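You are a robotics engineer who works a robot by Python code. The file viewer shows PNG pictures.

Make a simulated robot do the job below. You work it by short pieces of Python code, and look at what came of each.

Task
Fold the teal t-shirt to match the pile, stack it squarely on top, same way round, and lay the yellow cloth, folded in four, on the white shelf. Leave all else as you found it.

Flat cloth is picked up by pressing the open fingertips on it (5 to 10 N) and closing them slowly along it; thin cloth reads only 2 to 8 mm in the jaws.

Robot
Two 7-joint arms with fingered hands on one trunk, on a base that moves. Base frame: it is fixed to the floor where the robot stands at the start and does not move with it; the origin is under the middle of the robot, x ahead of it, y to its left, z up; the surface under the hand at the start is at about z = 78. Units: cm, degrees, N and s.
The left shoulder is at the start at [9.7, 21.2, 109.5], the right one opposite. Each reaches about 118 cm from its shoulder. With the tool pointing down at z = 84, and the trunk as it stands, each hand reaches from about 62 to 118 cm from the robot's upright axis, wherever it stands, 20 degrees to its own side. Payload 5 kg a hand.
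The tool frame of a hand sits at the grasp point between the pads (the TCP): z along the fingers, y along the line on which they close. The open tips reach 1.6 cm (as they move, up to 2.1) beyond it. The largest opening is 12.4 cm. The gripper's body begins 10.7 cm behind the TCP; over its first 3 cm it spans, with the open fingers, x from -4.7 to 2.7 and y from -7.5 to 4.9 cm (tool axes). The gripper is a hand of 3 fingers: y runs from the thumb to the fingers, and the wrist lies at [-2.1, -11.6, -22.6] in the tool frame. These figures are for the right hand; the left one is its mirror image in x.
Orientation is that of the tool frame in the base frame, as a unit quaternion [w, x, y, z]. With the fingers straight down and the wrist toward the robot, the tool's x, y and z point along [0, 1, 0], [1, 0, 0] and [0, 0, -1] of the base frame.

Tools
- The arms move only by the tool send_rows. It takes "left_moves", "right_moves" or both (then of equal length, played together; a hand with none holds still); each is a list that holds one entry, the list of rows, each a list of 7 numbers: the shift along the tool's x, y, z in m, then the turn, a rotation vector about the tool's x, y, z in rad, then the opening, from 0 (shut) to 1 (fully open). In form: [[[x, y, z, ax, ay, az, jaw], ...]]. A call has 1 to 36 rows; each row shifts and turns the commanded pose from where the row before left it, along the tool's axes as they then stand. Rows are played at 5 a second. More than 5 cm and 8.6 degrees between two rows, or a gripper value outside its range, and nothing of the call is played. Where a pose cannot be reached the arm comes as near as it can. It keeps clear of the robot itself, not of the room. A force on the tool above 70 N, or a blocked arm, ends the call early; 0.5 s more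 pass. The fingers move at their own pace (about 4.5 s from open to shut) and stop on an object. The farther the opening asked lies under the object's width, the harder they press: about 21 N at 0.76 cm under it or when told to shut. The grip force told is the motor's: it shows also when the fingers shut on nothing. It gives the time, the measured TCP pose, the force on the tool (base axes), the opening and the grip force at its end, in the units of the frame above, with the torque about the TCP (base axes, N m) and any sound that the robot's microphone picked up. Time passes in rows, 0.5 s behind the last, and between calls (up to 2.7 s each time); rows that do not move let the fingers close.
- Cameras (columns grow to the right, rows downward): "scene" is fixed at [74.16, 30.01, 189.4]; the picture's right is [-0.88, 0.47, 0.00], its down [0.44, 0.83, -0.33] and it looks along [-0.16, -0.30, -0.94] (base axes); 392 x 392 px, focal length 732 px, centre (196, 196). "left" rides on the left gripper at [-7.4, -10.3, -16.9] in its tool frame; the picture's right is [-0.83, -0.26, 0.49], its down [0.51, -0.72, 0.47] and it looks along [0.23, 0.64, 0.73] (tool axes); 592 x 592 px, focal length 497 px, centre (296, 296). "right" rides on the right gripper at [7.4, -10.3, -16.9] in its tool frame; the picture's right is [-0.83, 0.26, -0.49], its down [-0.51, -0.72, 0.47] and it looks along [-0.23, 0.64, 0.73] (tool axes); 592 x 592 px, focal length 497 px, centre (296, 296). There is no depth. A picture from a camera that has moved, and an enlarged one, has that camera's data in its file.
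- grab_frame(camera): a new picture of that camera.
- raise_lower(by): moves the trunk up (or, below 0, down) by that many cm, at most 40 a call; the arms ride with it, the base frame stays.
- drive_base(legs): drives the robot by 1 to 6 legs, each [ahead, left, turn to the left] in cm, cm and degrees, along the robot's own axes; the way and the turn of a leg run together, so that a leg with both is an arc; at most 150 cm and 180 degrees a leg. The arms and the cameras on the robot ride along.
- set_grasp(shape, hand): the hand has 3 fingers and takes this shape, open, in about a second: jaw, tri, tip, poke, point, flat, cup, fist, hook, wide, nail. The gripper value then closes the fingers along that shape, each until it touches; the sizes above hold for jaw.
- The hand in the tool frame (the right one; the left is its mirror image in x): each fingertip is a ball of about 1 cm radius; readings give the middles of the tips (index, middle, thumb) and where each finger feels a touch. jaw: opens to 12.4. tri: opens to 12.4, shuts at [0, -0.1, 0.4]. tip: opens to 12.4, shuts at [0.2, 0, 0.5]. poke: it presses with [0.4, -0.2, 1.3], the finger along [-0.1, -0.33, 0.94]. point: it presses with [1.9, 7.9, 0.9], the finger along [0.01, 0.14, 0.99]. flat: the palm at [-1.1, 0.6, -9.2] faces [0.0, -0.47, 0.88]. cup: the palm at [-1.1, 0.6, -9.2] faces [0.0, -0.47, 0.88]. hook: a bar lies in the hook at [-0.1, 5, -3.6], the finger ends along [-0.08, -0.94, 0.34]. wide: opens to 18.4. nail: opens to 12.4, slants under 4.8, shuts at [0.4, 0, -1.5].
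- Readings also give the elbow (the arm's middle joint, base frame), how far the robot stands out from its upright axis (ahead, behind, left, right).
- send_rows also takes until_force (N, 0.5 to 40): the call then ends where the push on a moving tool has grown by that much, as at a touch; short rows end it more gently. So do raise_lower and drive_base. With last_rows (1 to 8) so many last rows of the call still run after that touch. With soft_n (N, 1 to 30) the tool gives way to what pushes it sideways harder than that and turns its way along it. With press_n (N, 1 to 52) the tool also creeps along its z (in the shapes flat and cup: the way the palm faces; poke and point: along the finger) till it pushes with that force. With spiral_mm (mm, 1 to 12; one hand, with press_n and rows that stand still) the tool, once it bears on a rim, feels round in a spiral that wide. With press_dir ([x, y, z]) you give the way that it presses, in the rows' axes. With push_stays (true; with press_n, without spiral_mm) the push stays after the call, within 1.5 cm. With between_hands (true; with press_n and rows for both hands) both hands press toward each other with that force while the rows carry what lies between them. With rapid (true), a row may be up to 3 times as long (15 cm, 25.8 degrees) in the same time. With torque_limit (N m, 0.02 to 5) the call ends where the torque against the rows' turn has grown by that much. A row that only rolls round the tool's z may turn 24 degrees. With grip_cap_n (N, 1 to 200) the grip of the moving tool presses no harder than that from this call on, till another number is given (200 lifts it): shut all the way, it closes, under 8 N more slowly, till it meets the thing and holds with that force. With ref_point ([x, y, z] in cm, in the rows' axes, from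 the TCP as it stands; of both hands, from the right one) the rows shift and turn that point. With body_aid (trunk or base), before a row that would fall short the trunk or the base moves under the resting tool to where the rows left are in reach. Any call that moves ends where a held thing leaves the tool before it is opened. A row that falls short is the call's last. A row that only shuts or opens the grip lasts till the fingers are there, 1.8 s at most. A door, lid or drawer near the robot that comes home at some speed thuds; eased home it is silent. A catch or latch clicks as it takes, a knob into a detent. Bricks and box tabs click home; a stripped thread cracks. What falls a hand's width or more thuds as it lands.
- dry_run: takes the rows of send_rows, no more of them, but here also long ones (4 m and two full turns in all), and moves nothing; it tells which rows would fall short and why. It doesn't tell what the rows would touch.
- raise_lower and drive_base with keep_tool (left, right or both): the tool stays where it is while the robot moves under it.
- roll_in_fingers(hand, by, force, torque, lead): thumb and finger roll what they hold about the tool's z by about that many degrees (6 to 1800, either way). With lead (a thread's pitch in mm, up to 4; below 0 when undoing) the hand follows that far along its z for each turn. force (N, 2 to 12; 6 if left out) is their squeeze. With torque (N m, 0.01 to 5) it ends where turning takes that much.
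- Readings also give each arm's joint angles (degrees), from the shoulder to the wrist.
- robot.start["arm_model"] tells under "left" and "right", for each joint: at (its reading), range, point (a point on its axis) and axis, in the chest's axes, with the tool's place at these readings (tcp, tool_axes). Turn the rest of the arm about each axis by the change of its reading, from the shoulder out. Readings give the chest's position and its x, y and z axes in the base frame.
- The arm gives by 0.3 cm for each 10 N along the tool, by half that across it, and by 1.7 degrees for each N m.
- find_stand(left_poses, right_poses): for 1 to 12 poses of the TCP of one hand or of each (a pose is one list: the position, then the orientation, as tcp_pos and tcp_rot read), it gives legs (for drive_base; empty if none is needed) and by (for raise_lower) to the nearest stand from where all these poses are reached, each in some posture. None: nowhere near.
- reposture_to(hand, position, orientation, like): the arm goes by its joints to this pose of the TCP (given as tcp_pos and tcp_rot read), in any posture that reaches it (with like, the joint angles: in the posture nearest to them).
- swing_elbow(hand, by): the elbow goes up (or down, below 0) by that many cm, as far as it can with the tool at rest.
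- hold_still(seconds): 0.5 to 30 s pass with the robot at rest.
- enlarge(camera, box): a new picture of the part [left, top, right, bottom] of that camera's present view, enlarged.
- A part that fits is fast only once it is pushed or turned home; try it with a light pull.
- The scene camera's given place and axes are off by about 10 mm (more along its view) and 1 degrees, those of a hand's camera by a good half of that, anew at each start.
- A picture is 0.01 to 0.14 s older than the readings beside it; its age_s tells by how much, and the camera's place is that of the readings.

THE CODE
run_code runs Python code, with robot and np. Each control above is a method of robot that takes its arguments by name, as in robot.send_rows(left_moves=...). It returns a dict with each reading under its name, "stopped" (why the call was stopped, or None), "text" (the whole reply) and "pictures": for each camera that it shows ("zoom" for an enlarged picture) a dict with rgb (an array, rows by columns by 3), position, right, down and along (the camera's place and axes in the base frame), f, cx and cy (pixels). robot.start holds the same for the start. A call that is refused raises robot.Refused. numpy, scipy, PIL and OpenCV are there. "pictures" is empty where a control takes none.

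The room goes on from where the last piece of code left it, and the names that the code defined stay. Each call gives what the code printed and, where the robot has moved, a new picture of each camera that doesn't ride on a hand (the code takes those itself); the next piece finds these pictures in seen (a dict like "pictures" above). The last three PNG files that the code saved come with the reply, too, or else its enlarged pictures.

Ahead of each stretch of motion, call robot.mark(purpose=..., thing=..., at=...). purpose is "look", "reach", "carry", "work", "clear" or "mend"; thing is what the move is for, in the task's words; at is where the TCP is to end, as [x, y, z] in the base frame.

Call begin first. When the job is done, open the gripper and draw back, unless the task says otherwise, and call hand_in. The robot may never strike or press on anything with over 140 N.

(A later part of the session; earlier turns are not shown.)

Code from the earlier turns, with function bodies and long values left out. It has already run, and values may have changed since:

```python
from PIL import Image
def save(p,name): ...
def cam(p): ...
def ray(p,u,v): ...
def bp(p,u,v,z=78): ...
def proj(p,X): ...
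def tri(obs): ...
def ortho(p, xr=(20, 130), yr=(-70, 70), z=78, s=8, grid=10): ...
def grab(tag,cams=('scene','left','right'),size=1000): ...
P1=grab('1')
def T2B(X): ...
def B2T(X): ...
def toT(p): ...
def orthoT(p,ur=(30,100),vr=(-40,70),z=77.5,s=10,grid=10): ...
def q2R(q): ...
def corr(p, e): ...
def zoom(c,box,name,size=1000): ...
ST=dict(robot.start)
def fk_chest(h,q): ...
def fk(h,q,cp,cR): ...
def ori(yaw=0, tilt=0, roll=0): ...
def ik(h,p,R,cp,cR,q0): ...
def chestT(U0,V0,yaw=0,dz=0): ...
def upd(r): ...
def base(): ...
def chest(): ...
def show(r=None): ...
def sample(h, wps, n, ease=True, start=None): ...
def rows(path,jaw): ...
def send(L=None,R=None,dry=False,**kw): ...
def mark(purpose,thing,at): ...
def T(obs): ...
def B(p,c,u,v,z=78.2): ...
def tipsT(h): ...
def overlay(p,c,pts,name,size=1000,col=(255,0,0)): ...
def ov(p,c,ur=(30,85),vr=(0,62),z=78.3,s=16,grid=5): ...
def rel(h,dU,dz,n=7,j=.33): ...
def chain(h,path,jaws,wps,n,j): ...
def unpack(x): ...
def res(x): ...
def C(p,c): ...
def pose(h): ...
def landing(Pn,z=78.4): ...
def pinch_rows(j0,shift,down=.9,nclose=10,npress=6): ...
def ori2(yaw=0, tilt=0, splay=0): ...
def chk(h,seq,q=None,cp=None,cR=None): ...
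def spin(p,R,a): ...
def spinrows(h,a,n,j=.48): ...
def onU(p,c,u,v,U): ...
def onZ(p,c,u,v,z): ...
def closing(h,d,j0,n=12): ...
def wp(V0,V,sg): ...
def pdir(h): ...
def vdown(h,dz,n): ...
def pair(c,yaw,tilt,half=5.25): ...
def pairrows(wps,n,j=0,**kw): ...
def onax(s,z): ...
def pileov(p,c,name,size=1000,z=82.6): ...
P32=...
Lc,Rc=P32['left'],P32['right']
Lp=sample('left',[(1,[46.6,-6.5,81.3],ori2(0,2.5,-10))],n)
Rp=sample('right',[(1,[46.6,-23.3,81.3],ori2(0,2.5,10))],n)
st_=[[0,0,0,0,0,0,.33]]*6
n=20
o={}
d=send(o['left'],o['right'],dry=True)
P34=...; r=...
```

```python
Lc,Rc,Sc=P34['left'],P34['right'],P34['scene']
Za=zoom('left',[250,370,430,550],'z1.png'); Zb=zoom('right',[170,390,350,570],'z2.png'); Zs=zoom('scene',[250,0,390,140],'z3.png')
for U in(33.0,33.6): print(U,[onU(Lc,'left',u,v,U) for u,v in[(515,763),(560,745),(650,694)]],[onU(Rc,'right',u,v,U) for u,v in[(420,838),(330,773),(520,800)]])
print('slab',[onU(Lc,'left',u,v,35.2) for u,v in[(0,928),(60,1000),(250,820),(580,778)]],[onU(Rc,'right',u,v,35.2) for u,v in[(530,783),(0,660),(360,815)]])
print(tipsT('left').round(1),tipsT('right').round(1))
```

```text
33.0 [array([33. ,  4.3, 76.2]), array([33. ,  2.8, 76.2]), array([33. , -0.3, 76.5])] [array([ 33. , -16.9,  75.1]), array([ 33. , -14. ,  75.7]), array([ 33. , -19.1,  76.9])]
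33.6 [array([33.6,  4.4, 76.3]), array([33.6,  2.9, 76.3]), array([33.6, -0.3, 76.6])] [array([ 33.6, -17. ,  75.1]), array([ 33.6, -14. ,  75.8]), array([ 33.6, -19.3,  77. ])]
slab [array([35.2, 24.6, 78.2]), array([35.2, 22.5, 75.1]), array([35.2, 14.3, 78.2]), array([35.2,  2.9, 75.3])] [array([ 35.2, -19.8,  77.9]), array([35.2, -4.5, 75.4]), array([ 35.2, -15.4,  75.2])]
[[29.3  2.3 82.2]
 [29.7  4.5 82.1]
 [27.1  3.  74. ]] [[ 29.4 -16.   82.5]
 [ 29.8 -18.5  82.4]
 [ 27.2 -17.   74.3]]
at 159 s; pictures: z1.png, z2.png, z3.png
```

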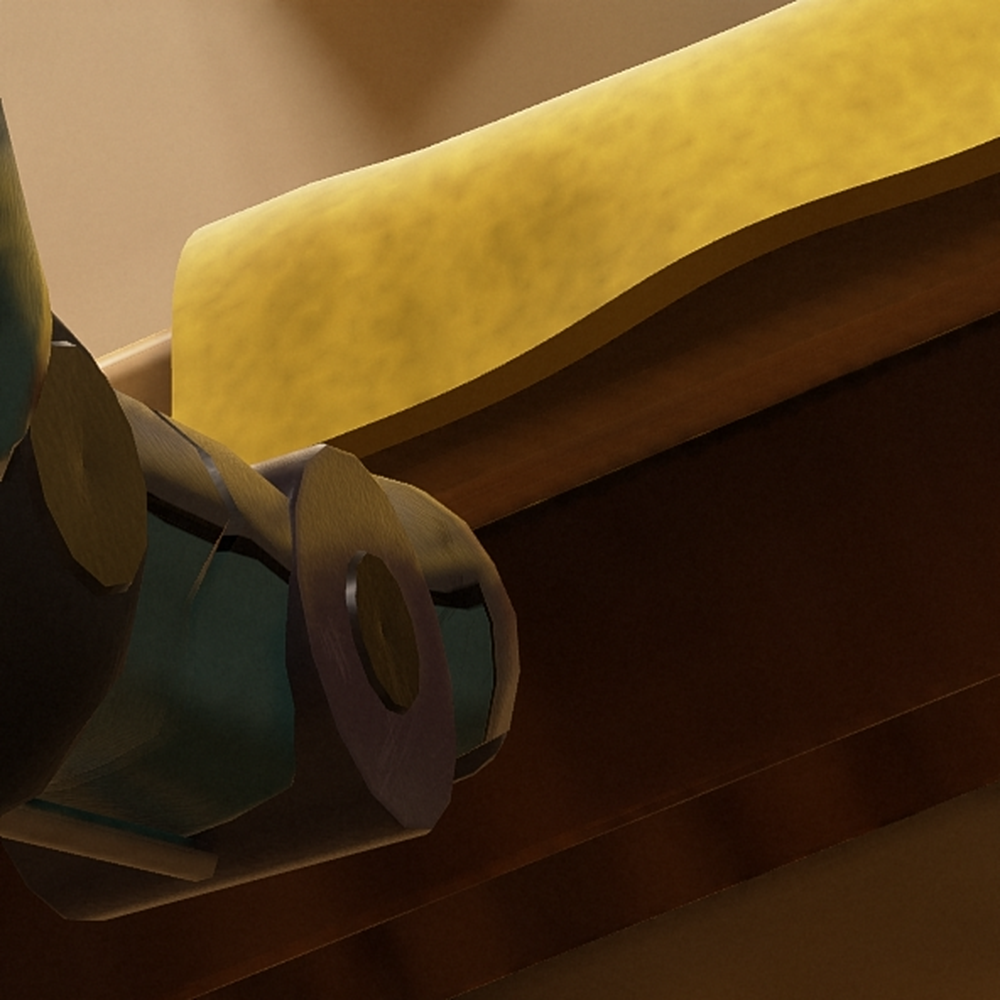

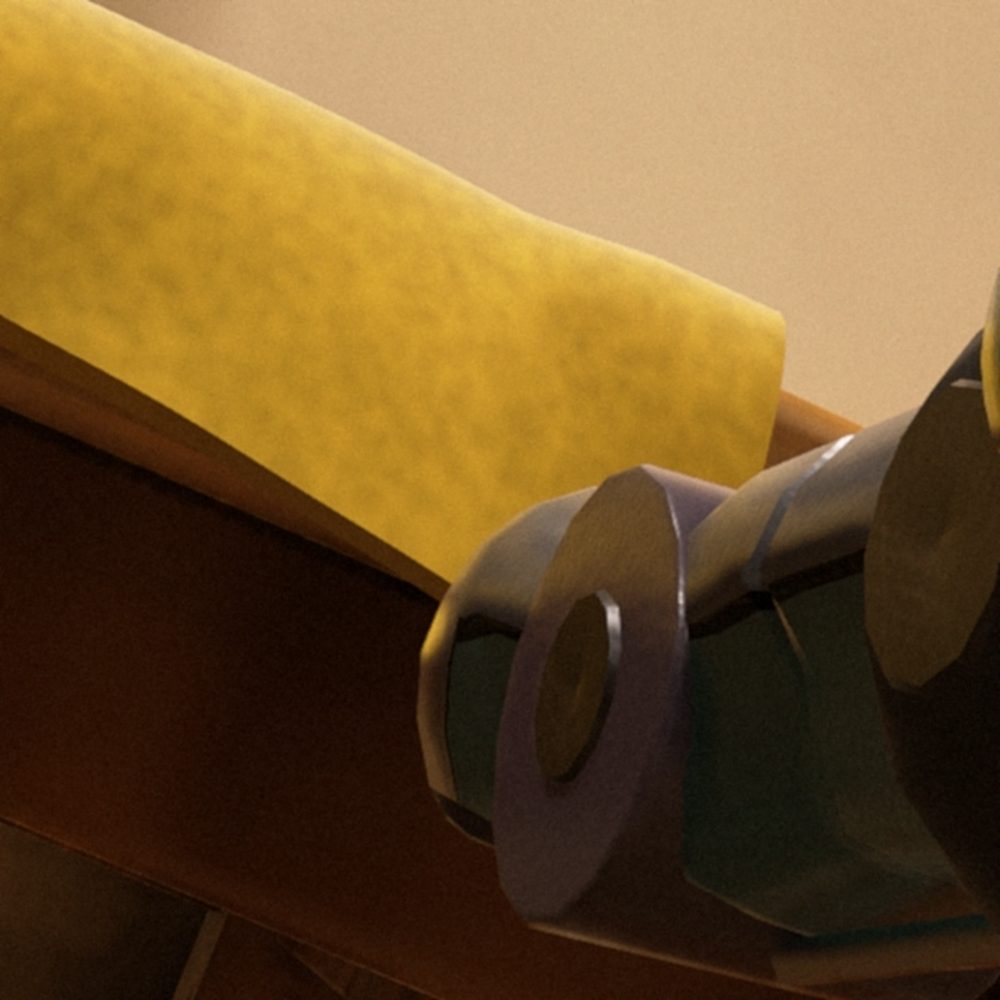

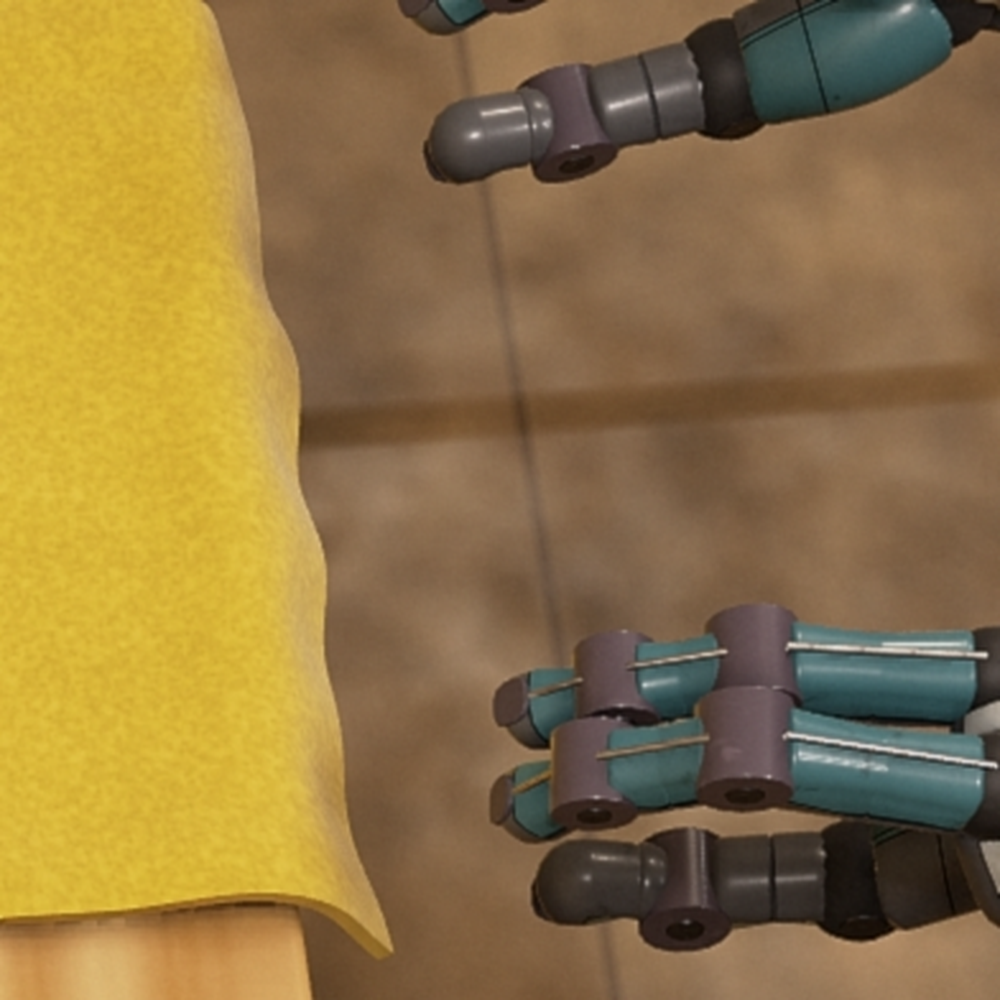

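```python
mark('reach','yellow cloth',[34.6,-16,80.8])
o={}; 
for h,sg,V,du,z0 in(('left',-1,2.9,-.35,74.0),('right',1,-16.0,0,73.6)):
    R=ori2(0,75,10*sg); th=R@np.array([0,-4.3,.3])
    tc=lambda U,z: np.array([U+du,V,z])-th
    p1=sample(h,[(.4,tc(30,z0),R),(1,tc(34.6,z0),R)],8)
    p2=sample(h,[(.45,tc(33.95,74.95),R),(1,tc(33.75,76.7),R)],6,start=p1[-1])
    o[h]=rows(p1+[p1[-1]]+p2[1:],.52)
r=send(o['left'],o['right'],until_force=5)
P35=grab('35',('left','right')); Zs=zoom('scene',[250,0,390,140],'z3.png')
print(tipsT('left').round(1),tipsT('right').round(1))
```

```text
t 164.3 stopped: None
  > left joints allow a turn about the tool's z of: [270.0, -60.0]
  > right joints allow a turn about the tool's z of: [180.0, -280.0]
left p [34.23  3.01 80.89] z [ 0.95 -0.18 -0.25] y [0.26 0.   0.97] F [-0.7  0.2  0.2] open 6.27 grip 0.0 elb [-29.  28.  67.]
    q [23.9, 27.4, -14.1, 125.9, -91.7, -19.1, 112.1] tips [[-0.75, 4.11, 0.43], [1.46, 4.2, 0.44], [-0.01, -4.3, 0.28]] {}
right p [ 34.58 -16.02  80.9 ] z [ 0.95  0.18 -0.26] y [ 0.27 -0.    0.96] F [-0.6  0.6 -0.4] open 6.18 grip 0.0 elb [  2. -65.  82.]
    q [78.6, 42.6, -86.9, 124.4, -68.6, -77.1, 103.1] tips [[0.94, 4.24, 0.49], [-1.54, 4.19, 0.47], [0.04, -4.28, 0.31]] {}
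base [-33.1 -14.8   0.2] chest [-25.2 -14.5 110.6]
[[35.6  2.2 84.8]
 [36.   4.4 84.8]
 [33.4  2.9 76.7]] [[ 36.  -15.   84.9]
 [ 36.4 -17.5  84.7]
 [ 33.7 -15.9  76.7]]
at 164 s; pictures: scene, left_35.png, right_35.png, z3.png
```

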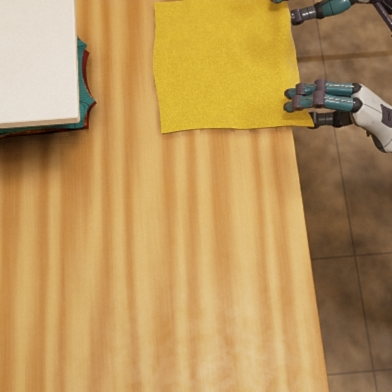

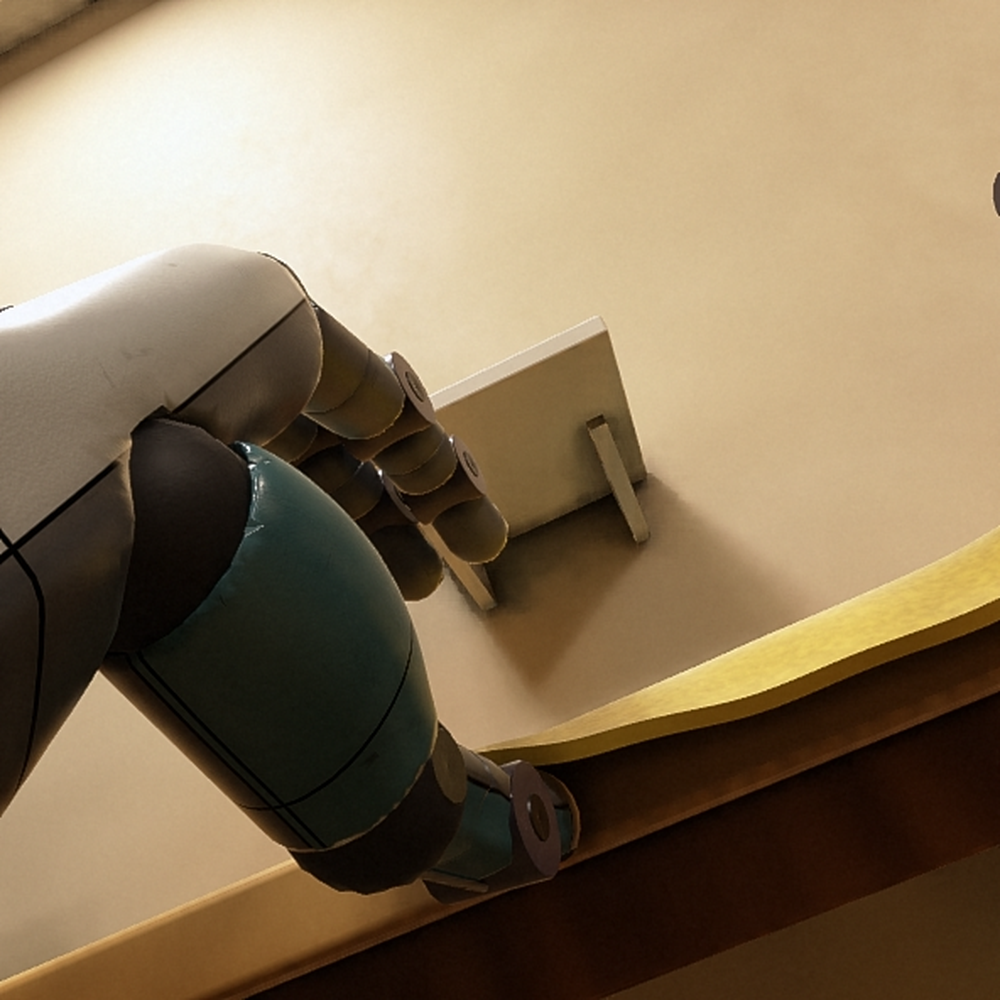

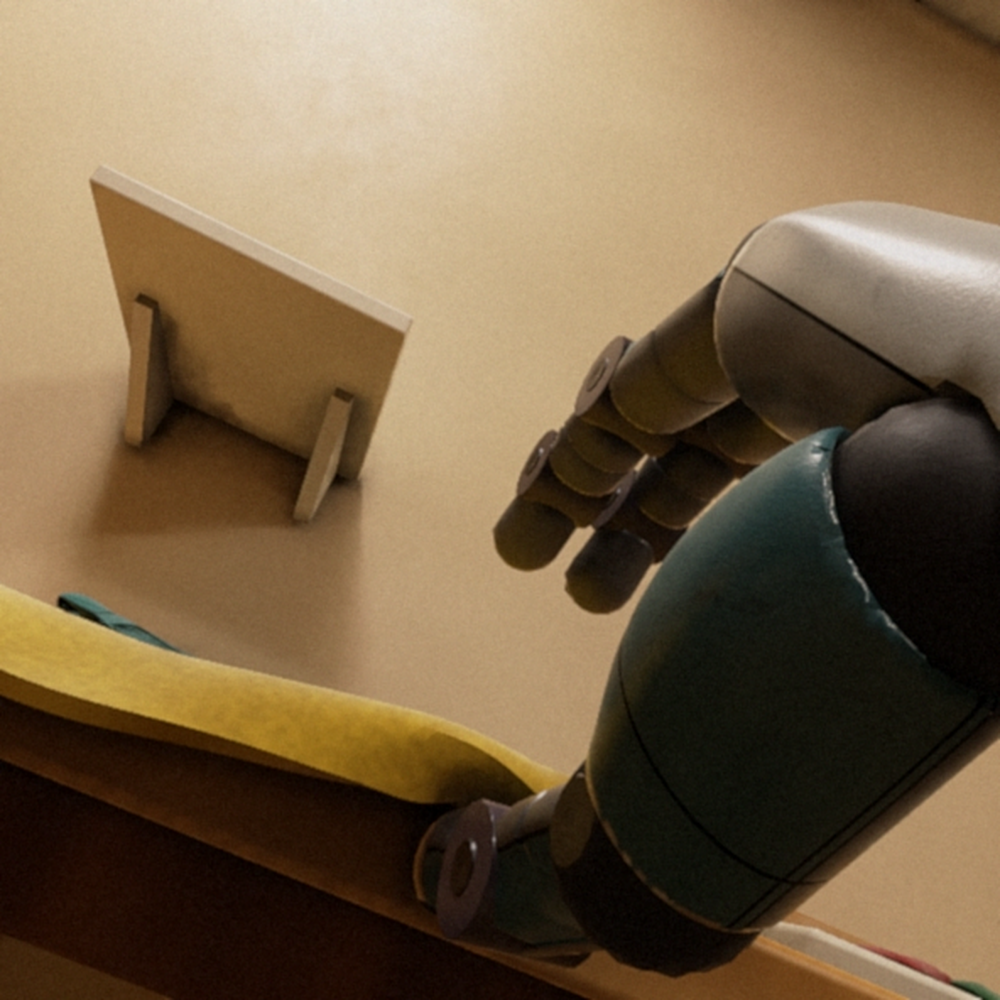

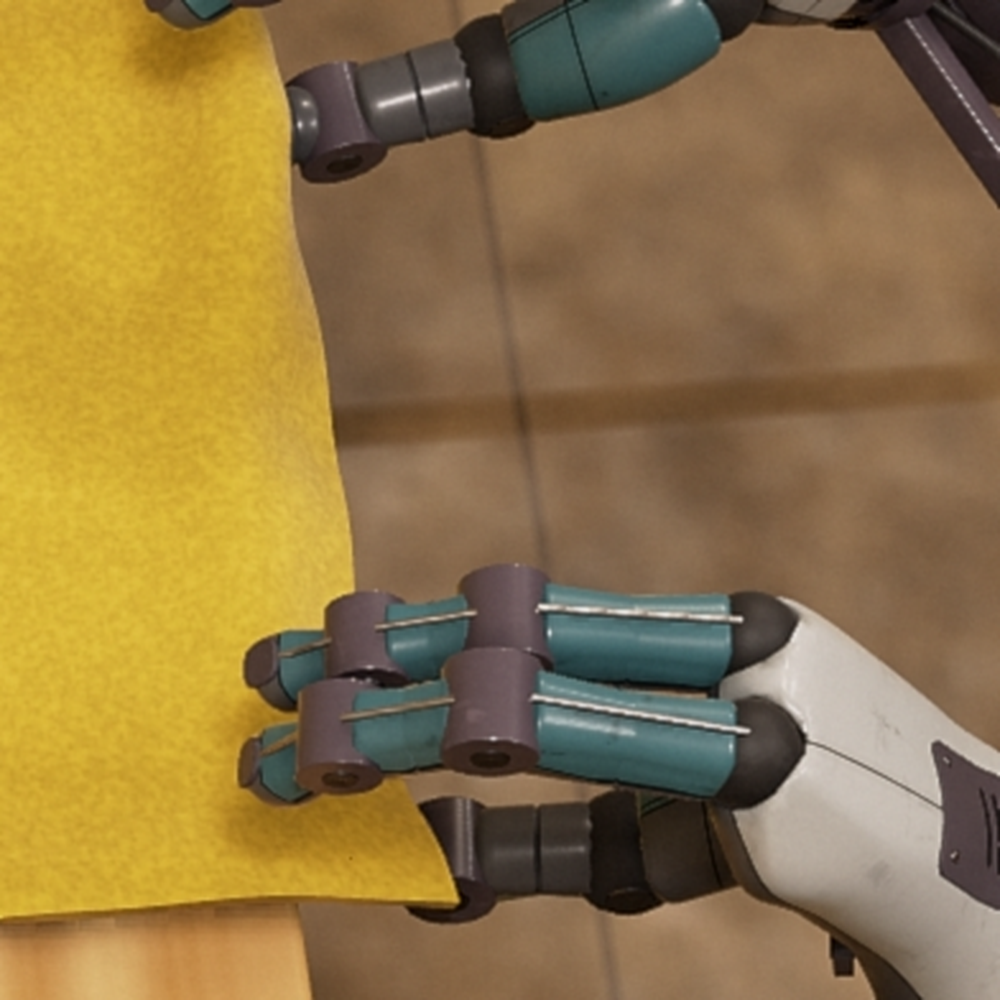

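```python
mark('work','yellow cloth',[33.9,-16,79])
r=send(closing('left',[-.65,0,-1.7],.52),closing('right',[-.7,0,-1.7],.52))
Zs=zoom('scene',[250,0,390,140],'z3.png')
n=8; o={}
for h,sg in(('left',-1),('right',1)):
    p,R=pose(h); o[h]=rows(sample(h,[(1,[36,p[1]-.1*sg,87],ori2(0,48,10*sg))],n),0)
if min(ST['left_grasp_force'],ST['right_grasp_force'])>5:
    mark('work','yellow cloth',[53,-16,80.6])
    r=send(o['left'],o['right'])
P36=grab('36',('left','right')); P36['scene']=robot.grab_frame(camera='scene')['pictures']['scene']
Image.fromarray(ov(P36['scene'],'scene',(22,70),(-25,20),z=78.4,s=20)).save('o_s.png')
```

```text
t 167.9 stopped: None
  > left joints allow a turn about the tool's z of: [270.0, -60.0]
  > right joints allow a turn about the tool's z of: [180.0, -280.0]
left p [33.52  3.02 79.2 ] z [ 0.95 -0.17 -0.25] y [ 0.26 -0.    0.97] F [-0.9 -0.1  1.3] open 0.0 grip 21.3 elb [-30.  29.  67.]
    q [22.9, 29.1, -15.8, 124.8, -97.5, -21.9, 118.2] tips [[-0.76, 0.62, 0.7], [1.76, 0.17, 0.43], [-0.03, -1.24, 0.43]] {}
right p [ 33.87 -16.04  79.26] z [ 0.95  0.17 -0.26] y [ 0.27 -0.    0.96] F [-1.8  0.4 -0.6] open 0.0 grip 9.6 elb [  2. -65.  81.]
    q [77.0, 42.5, -87.4, 123.4, -70.7, -77.4, 104.2] tips [[0.68, 0.77, 0.62], [-1.55, 0.58, 0.54], [-0.03, -1.26, 0.53]] {'right_touch': [None, None, [-0.84, -1.7, 1.62]]}
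base [-33.1 -14.8   0.2] chest [-25.2 -14.5 110.6]
t 170.1 stopped: None
  > left joints allow a turn about the tool's z of: [60.0, -100.0]
  > right joints allow a turn about the tool's z of: [110.0, -120.0]
left p [36.02  3.11 86.98] z [ 0.74 -0.17 -0.66] y [ 0.67 -0.    0.75] F [-0.4 -0.2 -0.1] open 0.0 grip 9.7 elb [-14.  42.  79.]
    q [47.5, 50.0, -27.9, 138.3, -13.0, -53.0, 66.2] tips [[-0.99, 0.54, 0.55], [1.6, 0.17, 0.34], [0.09, -1.05, 0.36]] {}
right p [ 35.99 -16.15  87.02] z [ 0.73  0.18 -0.66] y [ 0.67 -0.    0.75] F [-0.3  0.8  0. ] open 0.0 grip 9.7 elb [  7. -66.  88.]
    q [88.4, 43.5, -76.1, 136.3, -21.6, -80.1, 86.1] tips [[0.96, 0.63, 0.64], [-1.45, 0.47, 0.45], [0.12, -1.38, 0.5]] {}
base [-33.1 -14.8   0.2] chest [-25.2 -14.5 110.6]
at 170 s; pictures: scene, left_36.png, right_36.png, o_s.png
```

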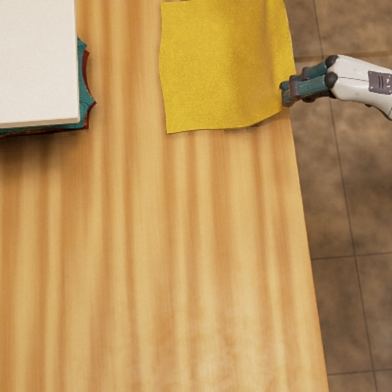

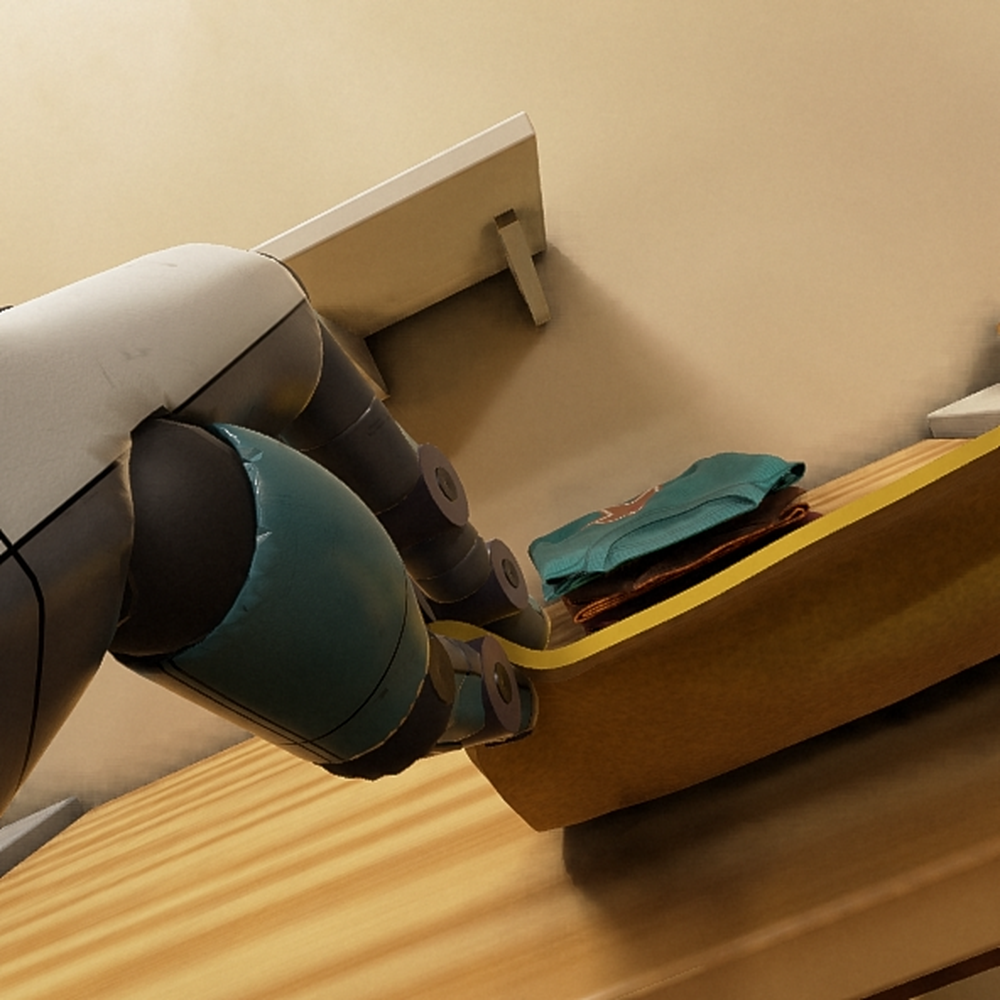

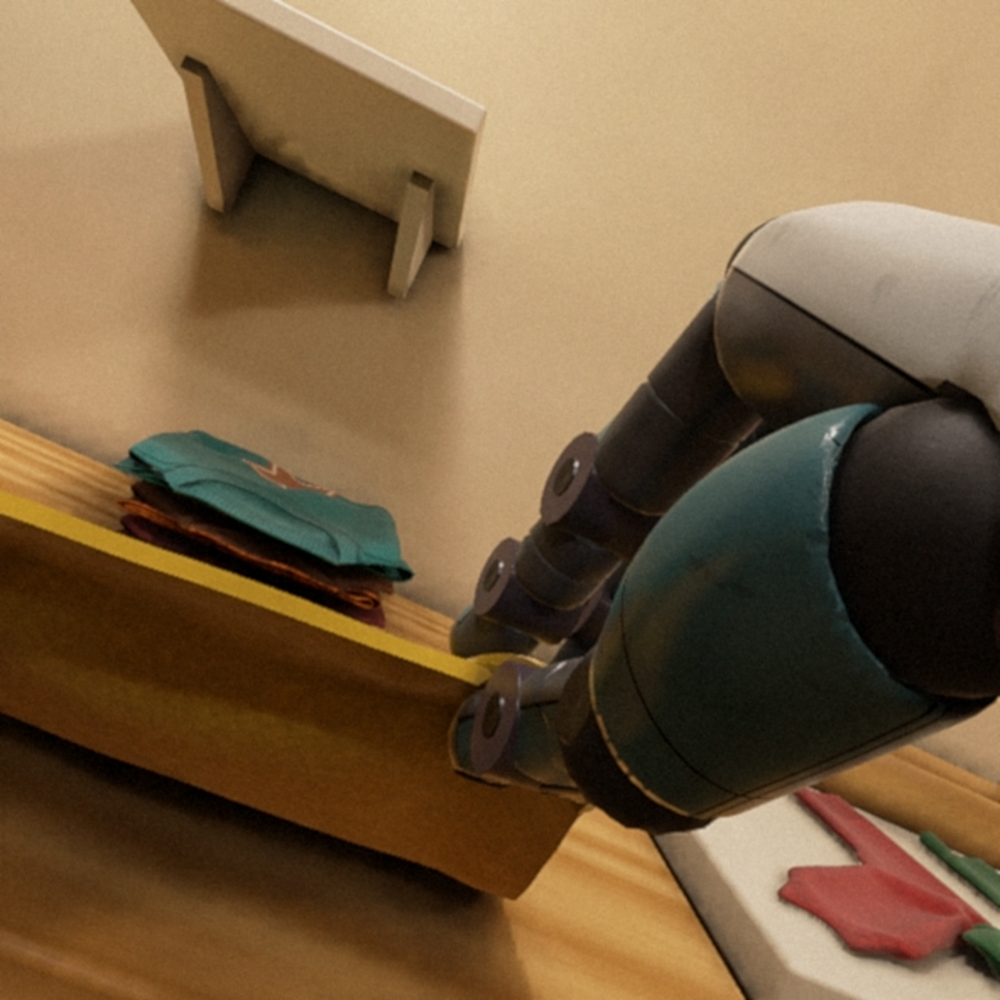

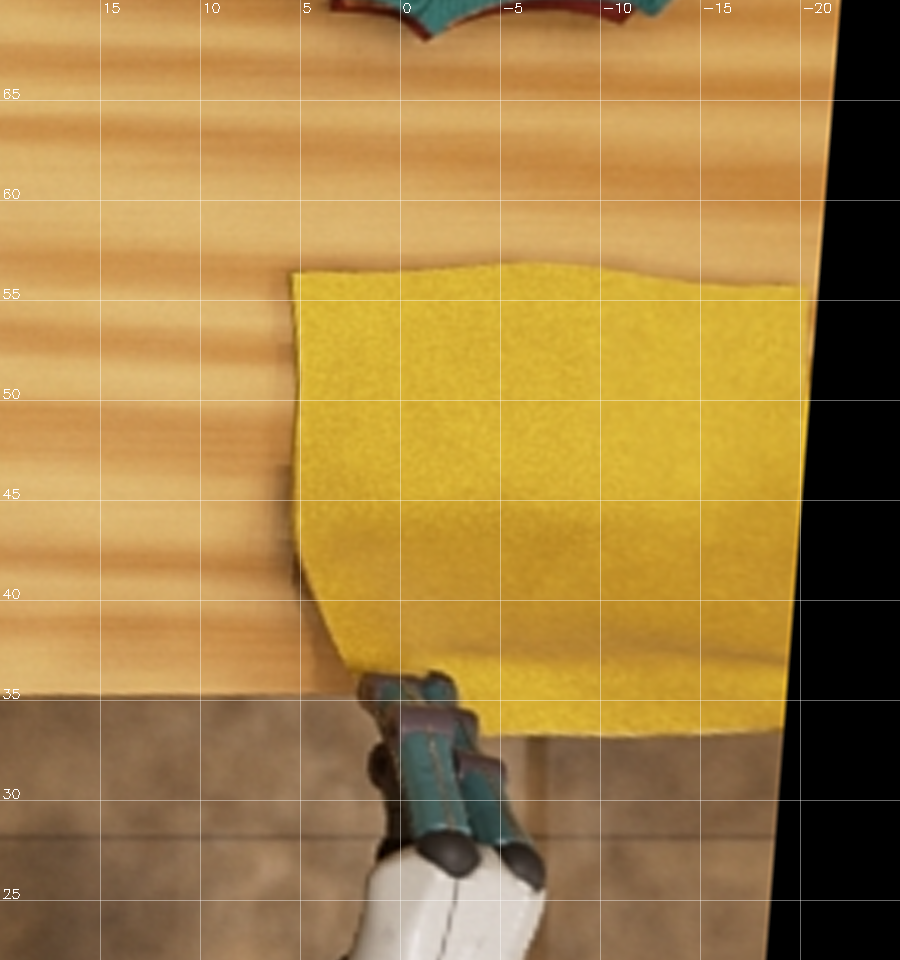

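```python
n=20; o={}
for h,sg,V0,V,U in(('left',-1,3.1,2.6,53.8),('right',1,-16.15,-16.6,53.4)):
    o[h]=rows(sample(h,[(.3,[42,V0,88.2],ori2(0,30,10*sg)),(.58,[48,(V0+V)/2,86.8],ori2(0,12,10*sg)),(.82,[U-1.4,V,83.6],ori2(0,-3,10*sg)),(1,[U,V,80.9],ori2(0,-12,10*sg))],n),0)
d=send(o['left'],o['right'],dry=True)
if 'every row is in reach' in d['text']:
    r=send(o['left'],o['right'])
    P37=grab('37',('left','right')); P37['scene']=robot.grab_frame(camera='scene')['pictures']['scene']
    Image.fromarray(ov(P37['scene'],'scene',(30,70),(-25,20),z=78.7,s=20)).save('o_s.png')
```

```text
DRY: every row is in reach
left fingertips at the last pose, as now bent (base frame): [[50.8, -19.0, 80.0], [51.5, -16.6, 79.8], [49.8, -17.5, 80.3]]
right fingertips at the last pose, as now bent (base frame): [[43.9, -35.0, 80.8], [42.7, -37.2, 80.6], [41.7, -35.0, 81.2]]
t 174.9 stopped: None
  > left joints allow a turn about the tool's z of: [120.0, -140.0]
  > right joints allow a turn about the tool's z of: [120.0, -130.0]
left p [53.81  2.54 80.79] z [-0.21 -0.17 -0.96] y [ 0.98 -0.01 -0.21] F [ 0.  -0.1  0. ] open 0.0 grip 9.7 elb [12. 31. 88.]
    q [91.1, 32.5, -40.9, 88.4, 49.9, -88.8, 38.3] tips [[-0.99, 0.4, 0.48], [1.6, 0.17, 0.34], [0.1, -1.34, 0.55]] {}
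right p [ 53.39 -16.55  80.75] z [-0.21  0.17 -0.96] y [ 0.98  0.01 -0.21] F [ 0.4 -0.   0.4] open 0.0 grip 9.6 elb [ 18. -55.  96.]
    q [106.4, 28.5, -66.1, 87.7, 56.8, -81.3, 57.0] tips [[0.94, 0.47, 0.52], [-1.55, 0.36, 0.43], [0.04, -1.52, 0.6]] {}
base [-33.1 -14.8   0.2] chest [-25.2 -14.5 110.5]
at 175 s; pictures: scene, left_37.png, right_37.png, o_s.png
```

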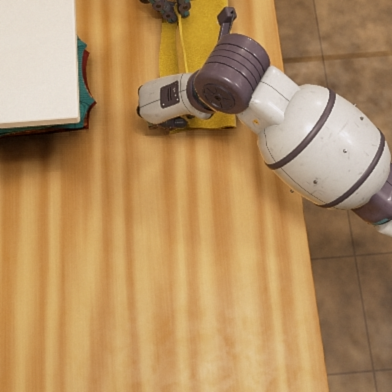

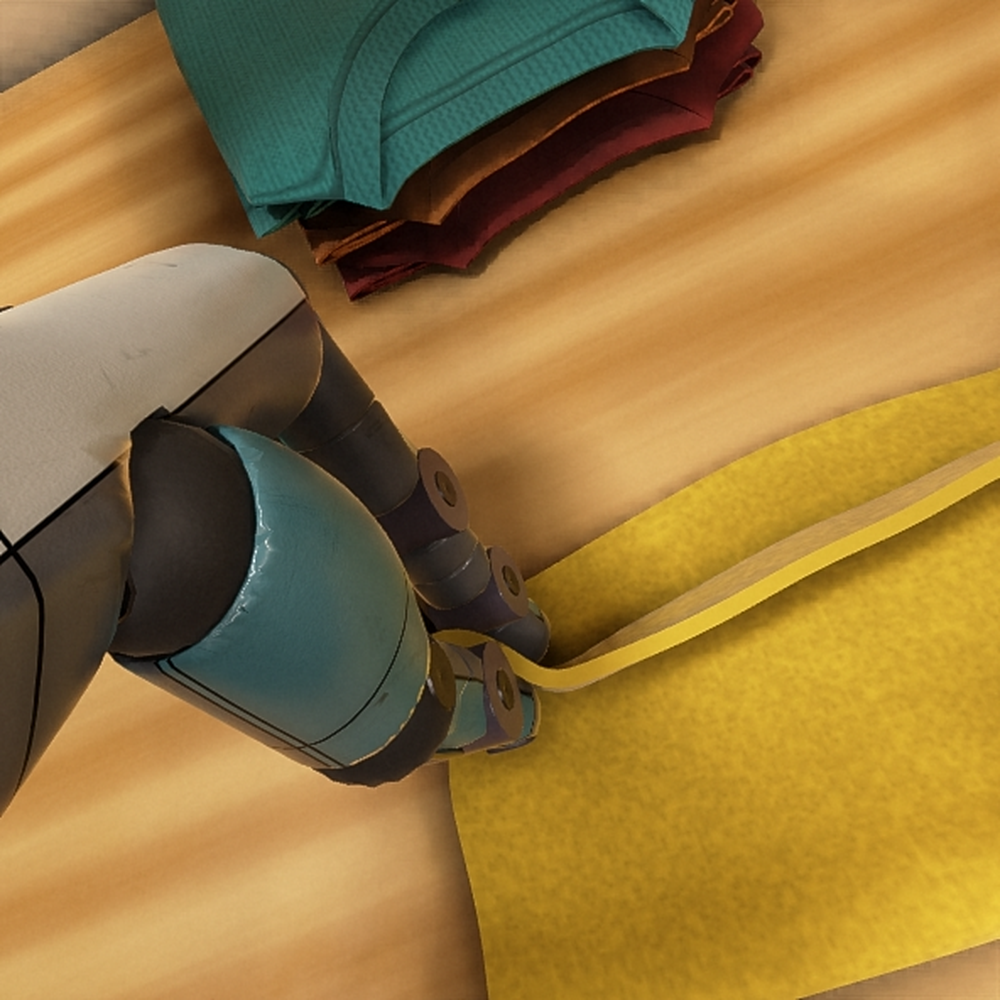

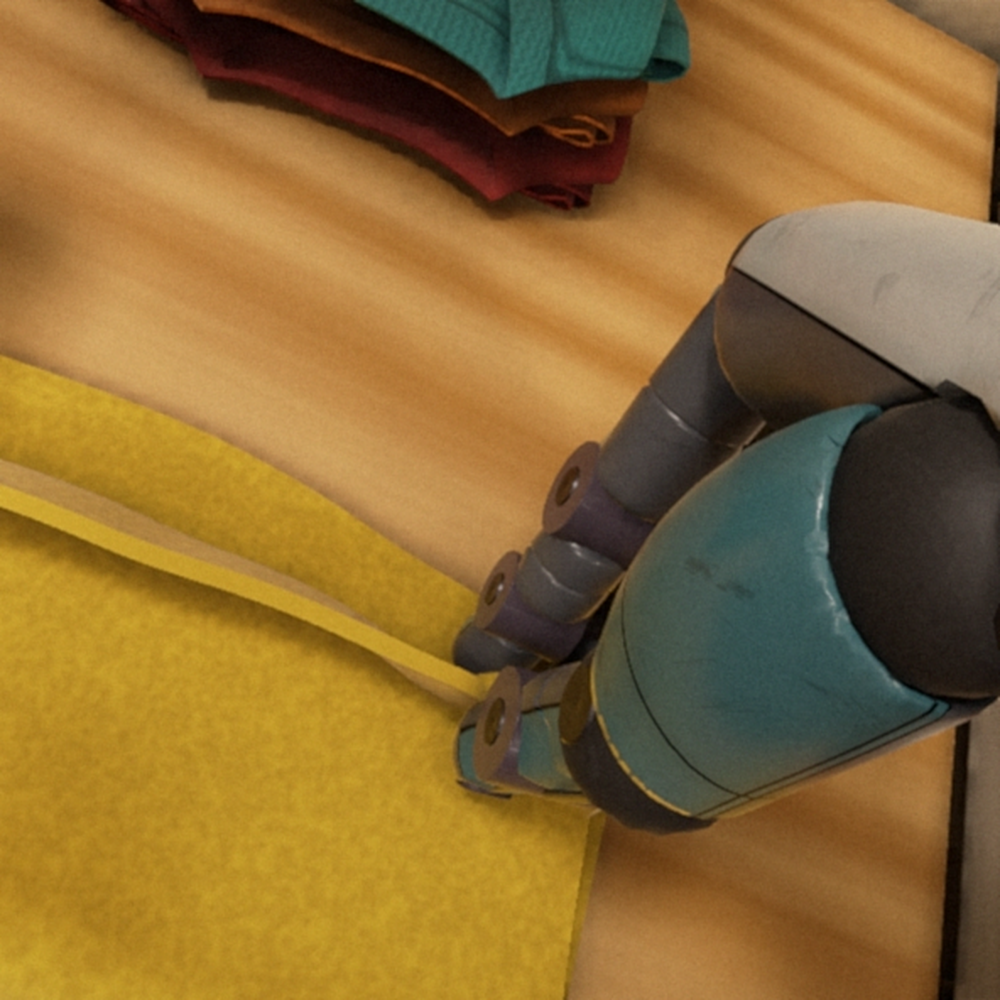

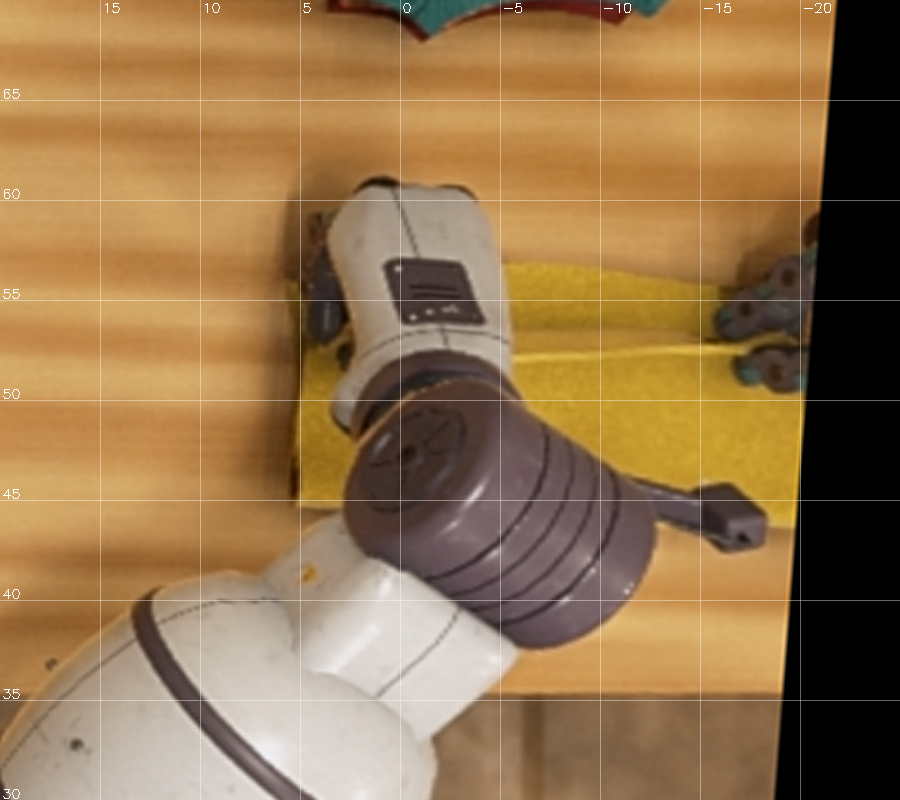

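```python
mark('clear','yellow cloth',[54,-14,86])
out={}
for h,sg,du,V in(('left',-1,1.3,2),('right',1,1.9,-16)):
    p,R=pose(h); j=.33
    path=sample(h,[(1,[p[0]+du,p[1],80.9],ori2(0,-2,10*sg))],7,ease=False); jw=list(np.linspace(0,j,7)[1:])+[j]
    q=path[-1][0]; R1=ori2(0,0,10*sg)
    path,jw=chain(h,path,jw,[(.4,q+[3.3,0,0],R1),(.65,q+[3.8,0,2.6],R1),(1,[55,V,86],R1)],12,j)
    out[h]=rows(path,jw)
r=send(out['left'],out['right'])
P38=grab('38',('left','right')); P38['scene']=robot.grab_frame(camera='scene')['pictures']['scene']
Image.fromarray(ov(P38['scene'],'scene',(30,70),(-25,20),z=78.7,s=20)).save('o_s.png')
```

```text
t 179.3 stopped: None
  > left joints allow a turn about the tool's z of: [190.0, -140.0]
  > right joints allow a turn about the tool's z of: [140.0, -160.0]
left p [54.89  2.02 86.02] z [ 0.   -0.18 -0.98] y [ 1.    0.01 -0.  ] F [-0.  -0.2 -0.3] open 3.75 grip 0.1 elb [11. 32. 88.]
    q [90.9, 34.7, -40.2, 95.9, 44.2, -83.3, 41.7] tips [[-0.89, 2.97, 0.44], [1.48, 3.02, 0.5], [-0.05, -3.1, 0.33]] {}
right p [ 55.03 -16.03  86.02] z [-0.    0.17 -0.99] y [ 1. -0. -0.] F [ 0.4  0.6 -0.1] open 3.84 grip 0.0 elb [ 18. -57.  98.]
    q [107.8, 30.2, -65.8, 93.6, 48.4, -78.1, 60.8] tips [[0.94, 2.99, 0.52], [-1.61, 3.09, 0.54], [-0.09, -3.04, 0.46]] {}
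base [-33.1 -14.8   0.2] chest [-25.2 -14.5 110.6]
at 179 s; pictures: scene, left_38.png, right_38.png, o_s.png
```

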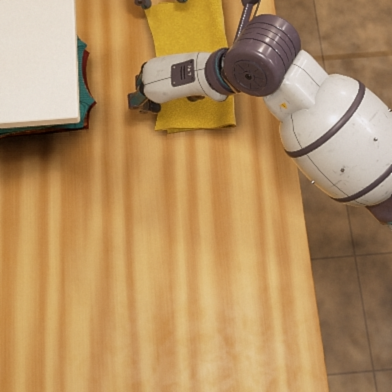

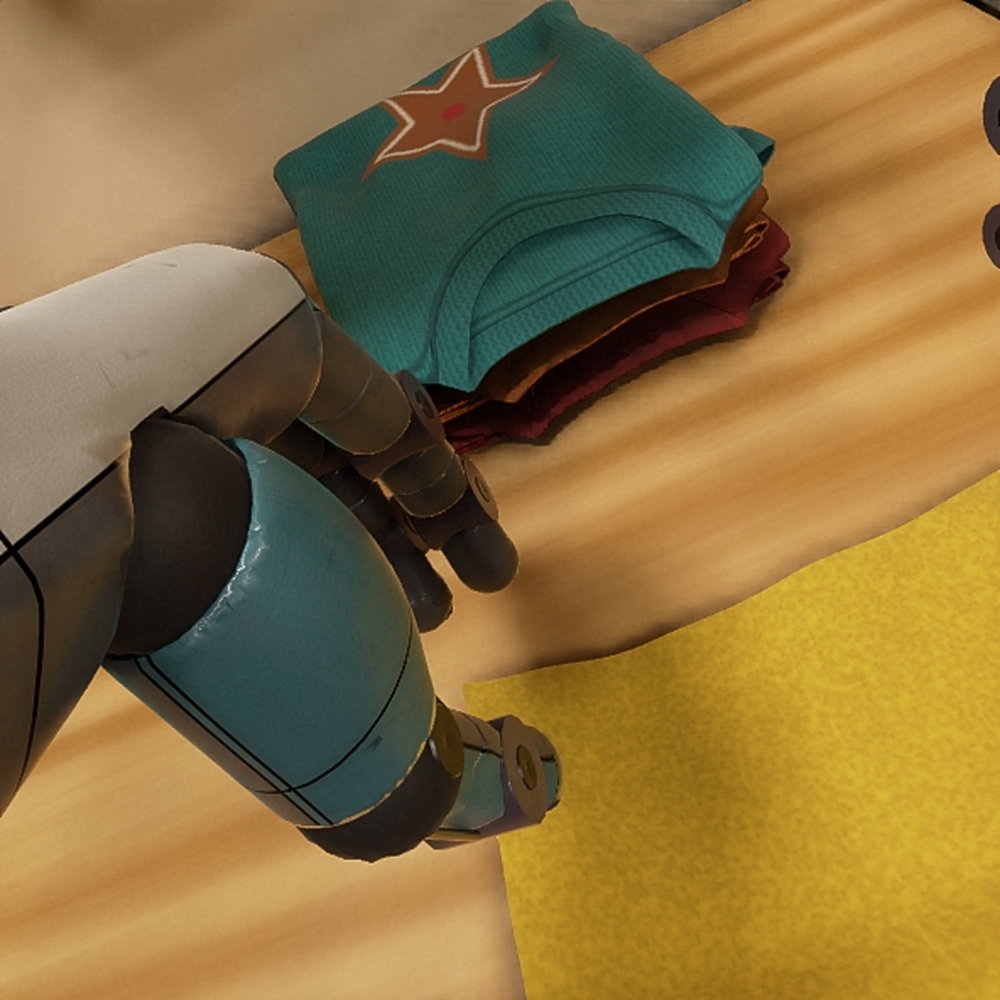

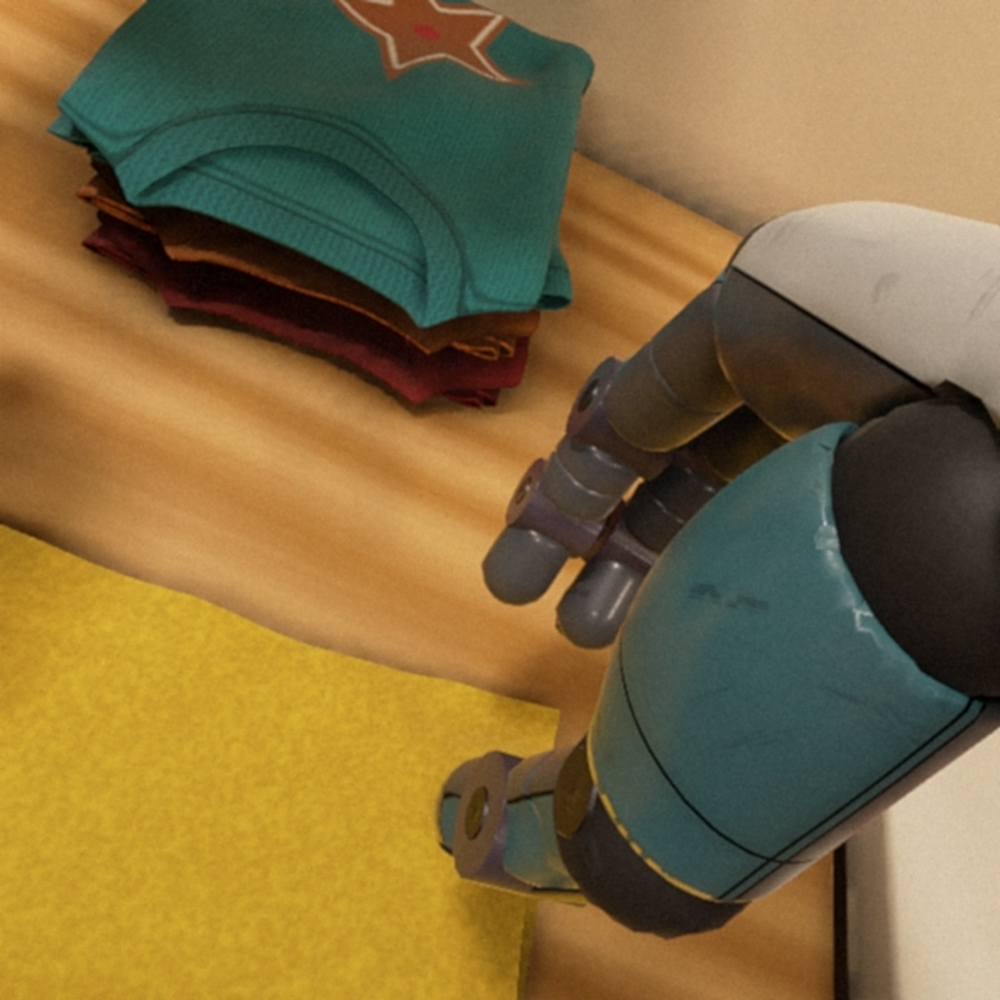

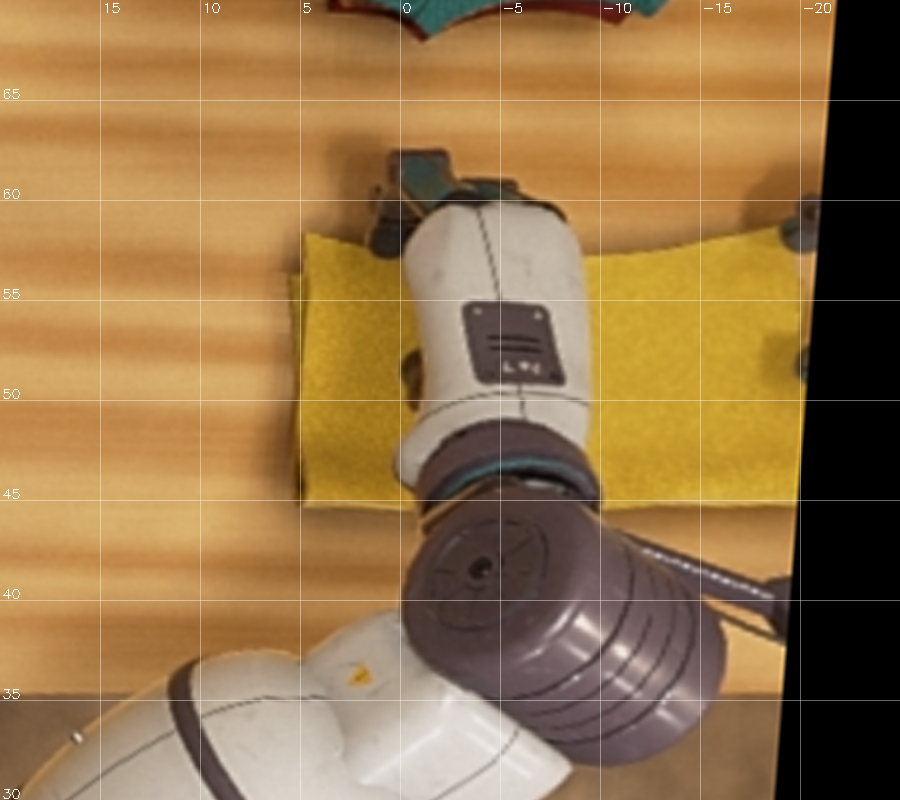

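```python
Zs=zoom('scene',[145,75,245,175],'z1.png')
Zr=zoom('right',[232,402,422,592],'z2.png')
Image.fromarray(np.hstack([ov(P38['left'],'left',(38,64),(-24,10),z=78.6,s=20),ov(P38['right'],'right',(38,64),(-24,10),z=78.6,s=20)])).save('o_l.png')
```

```text
at 179 s; pictures: z1.png, z2.png, o_l.png
```

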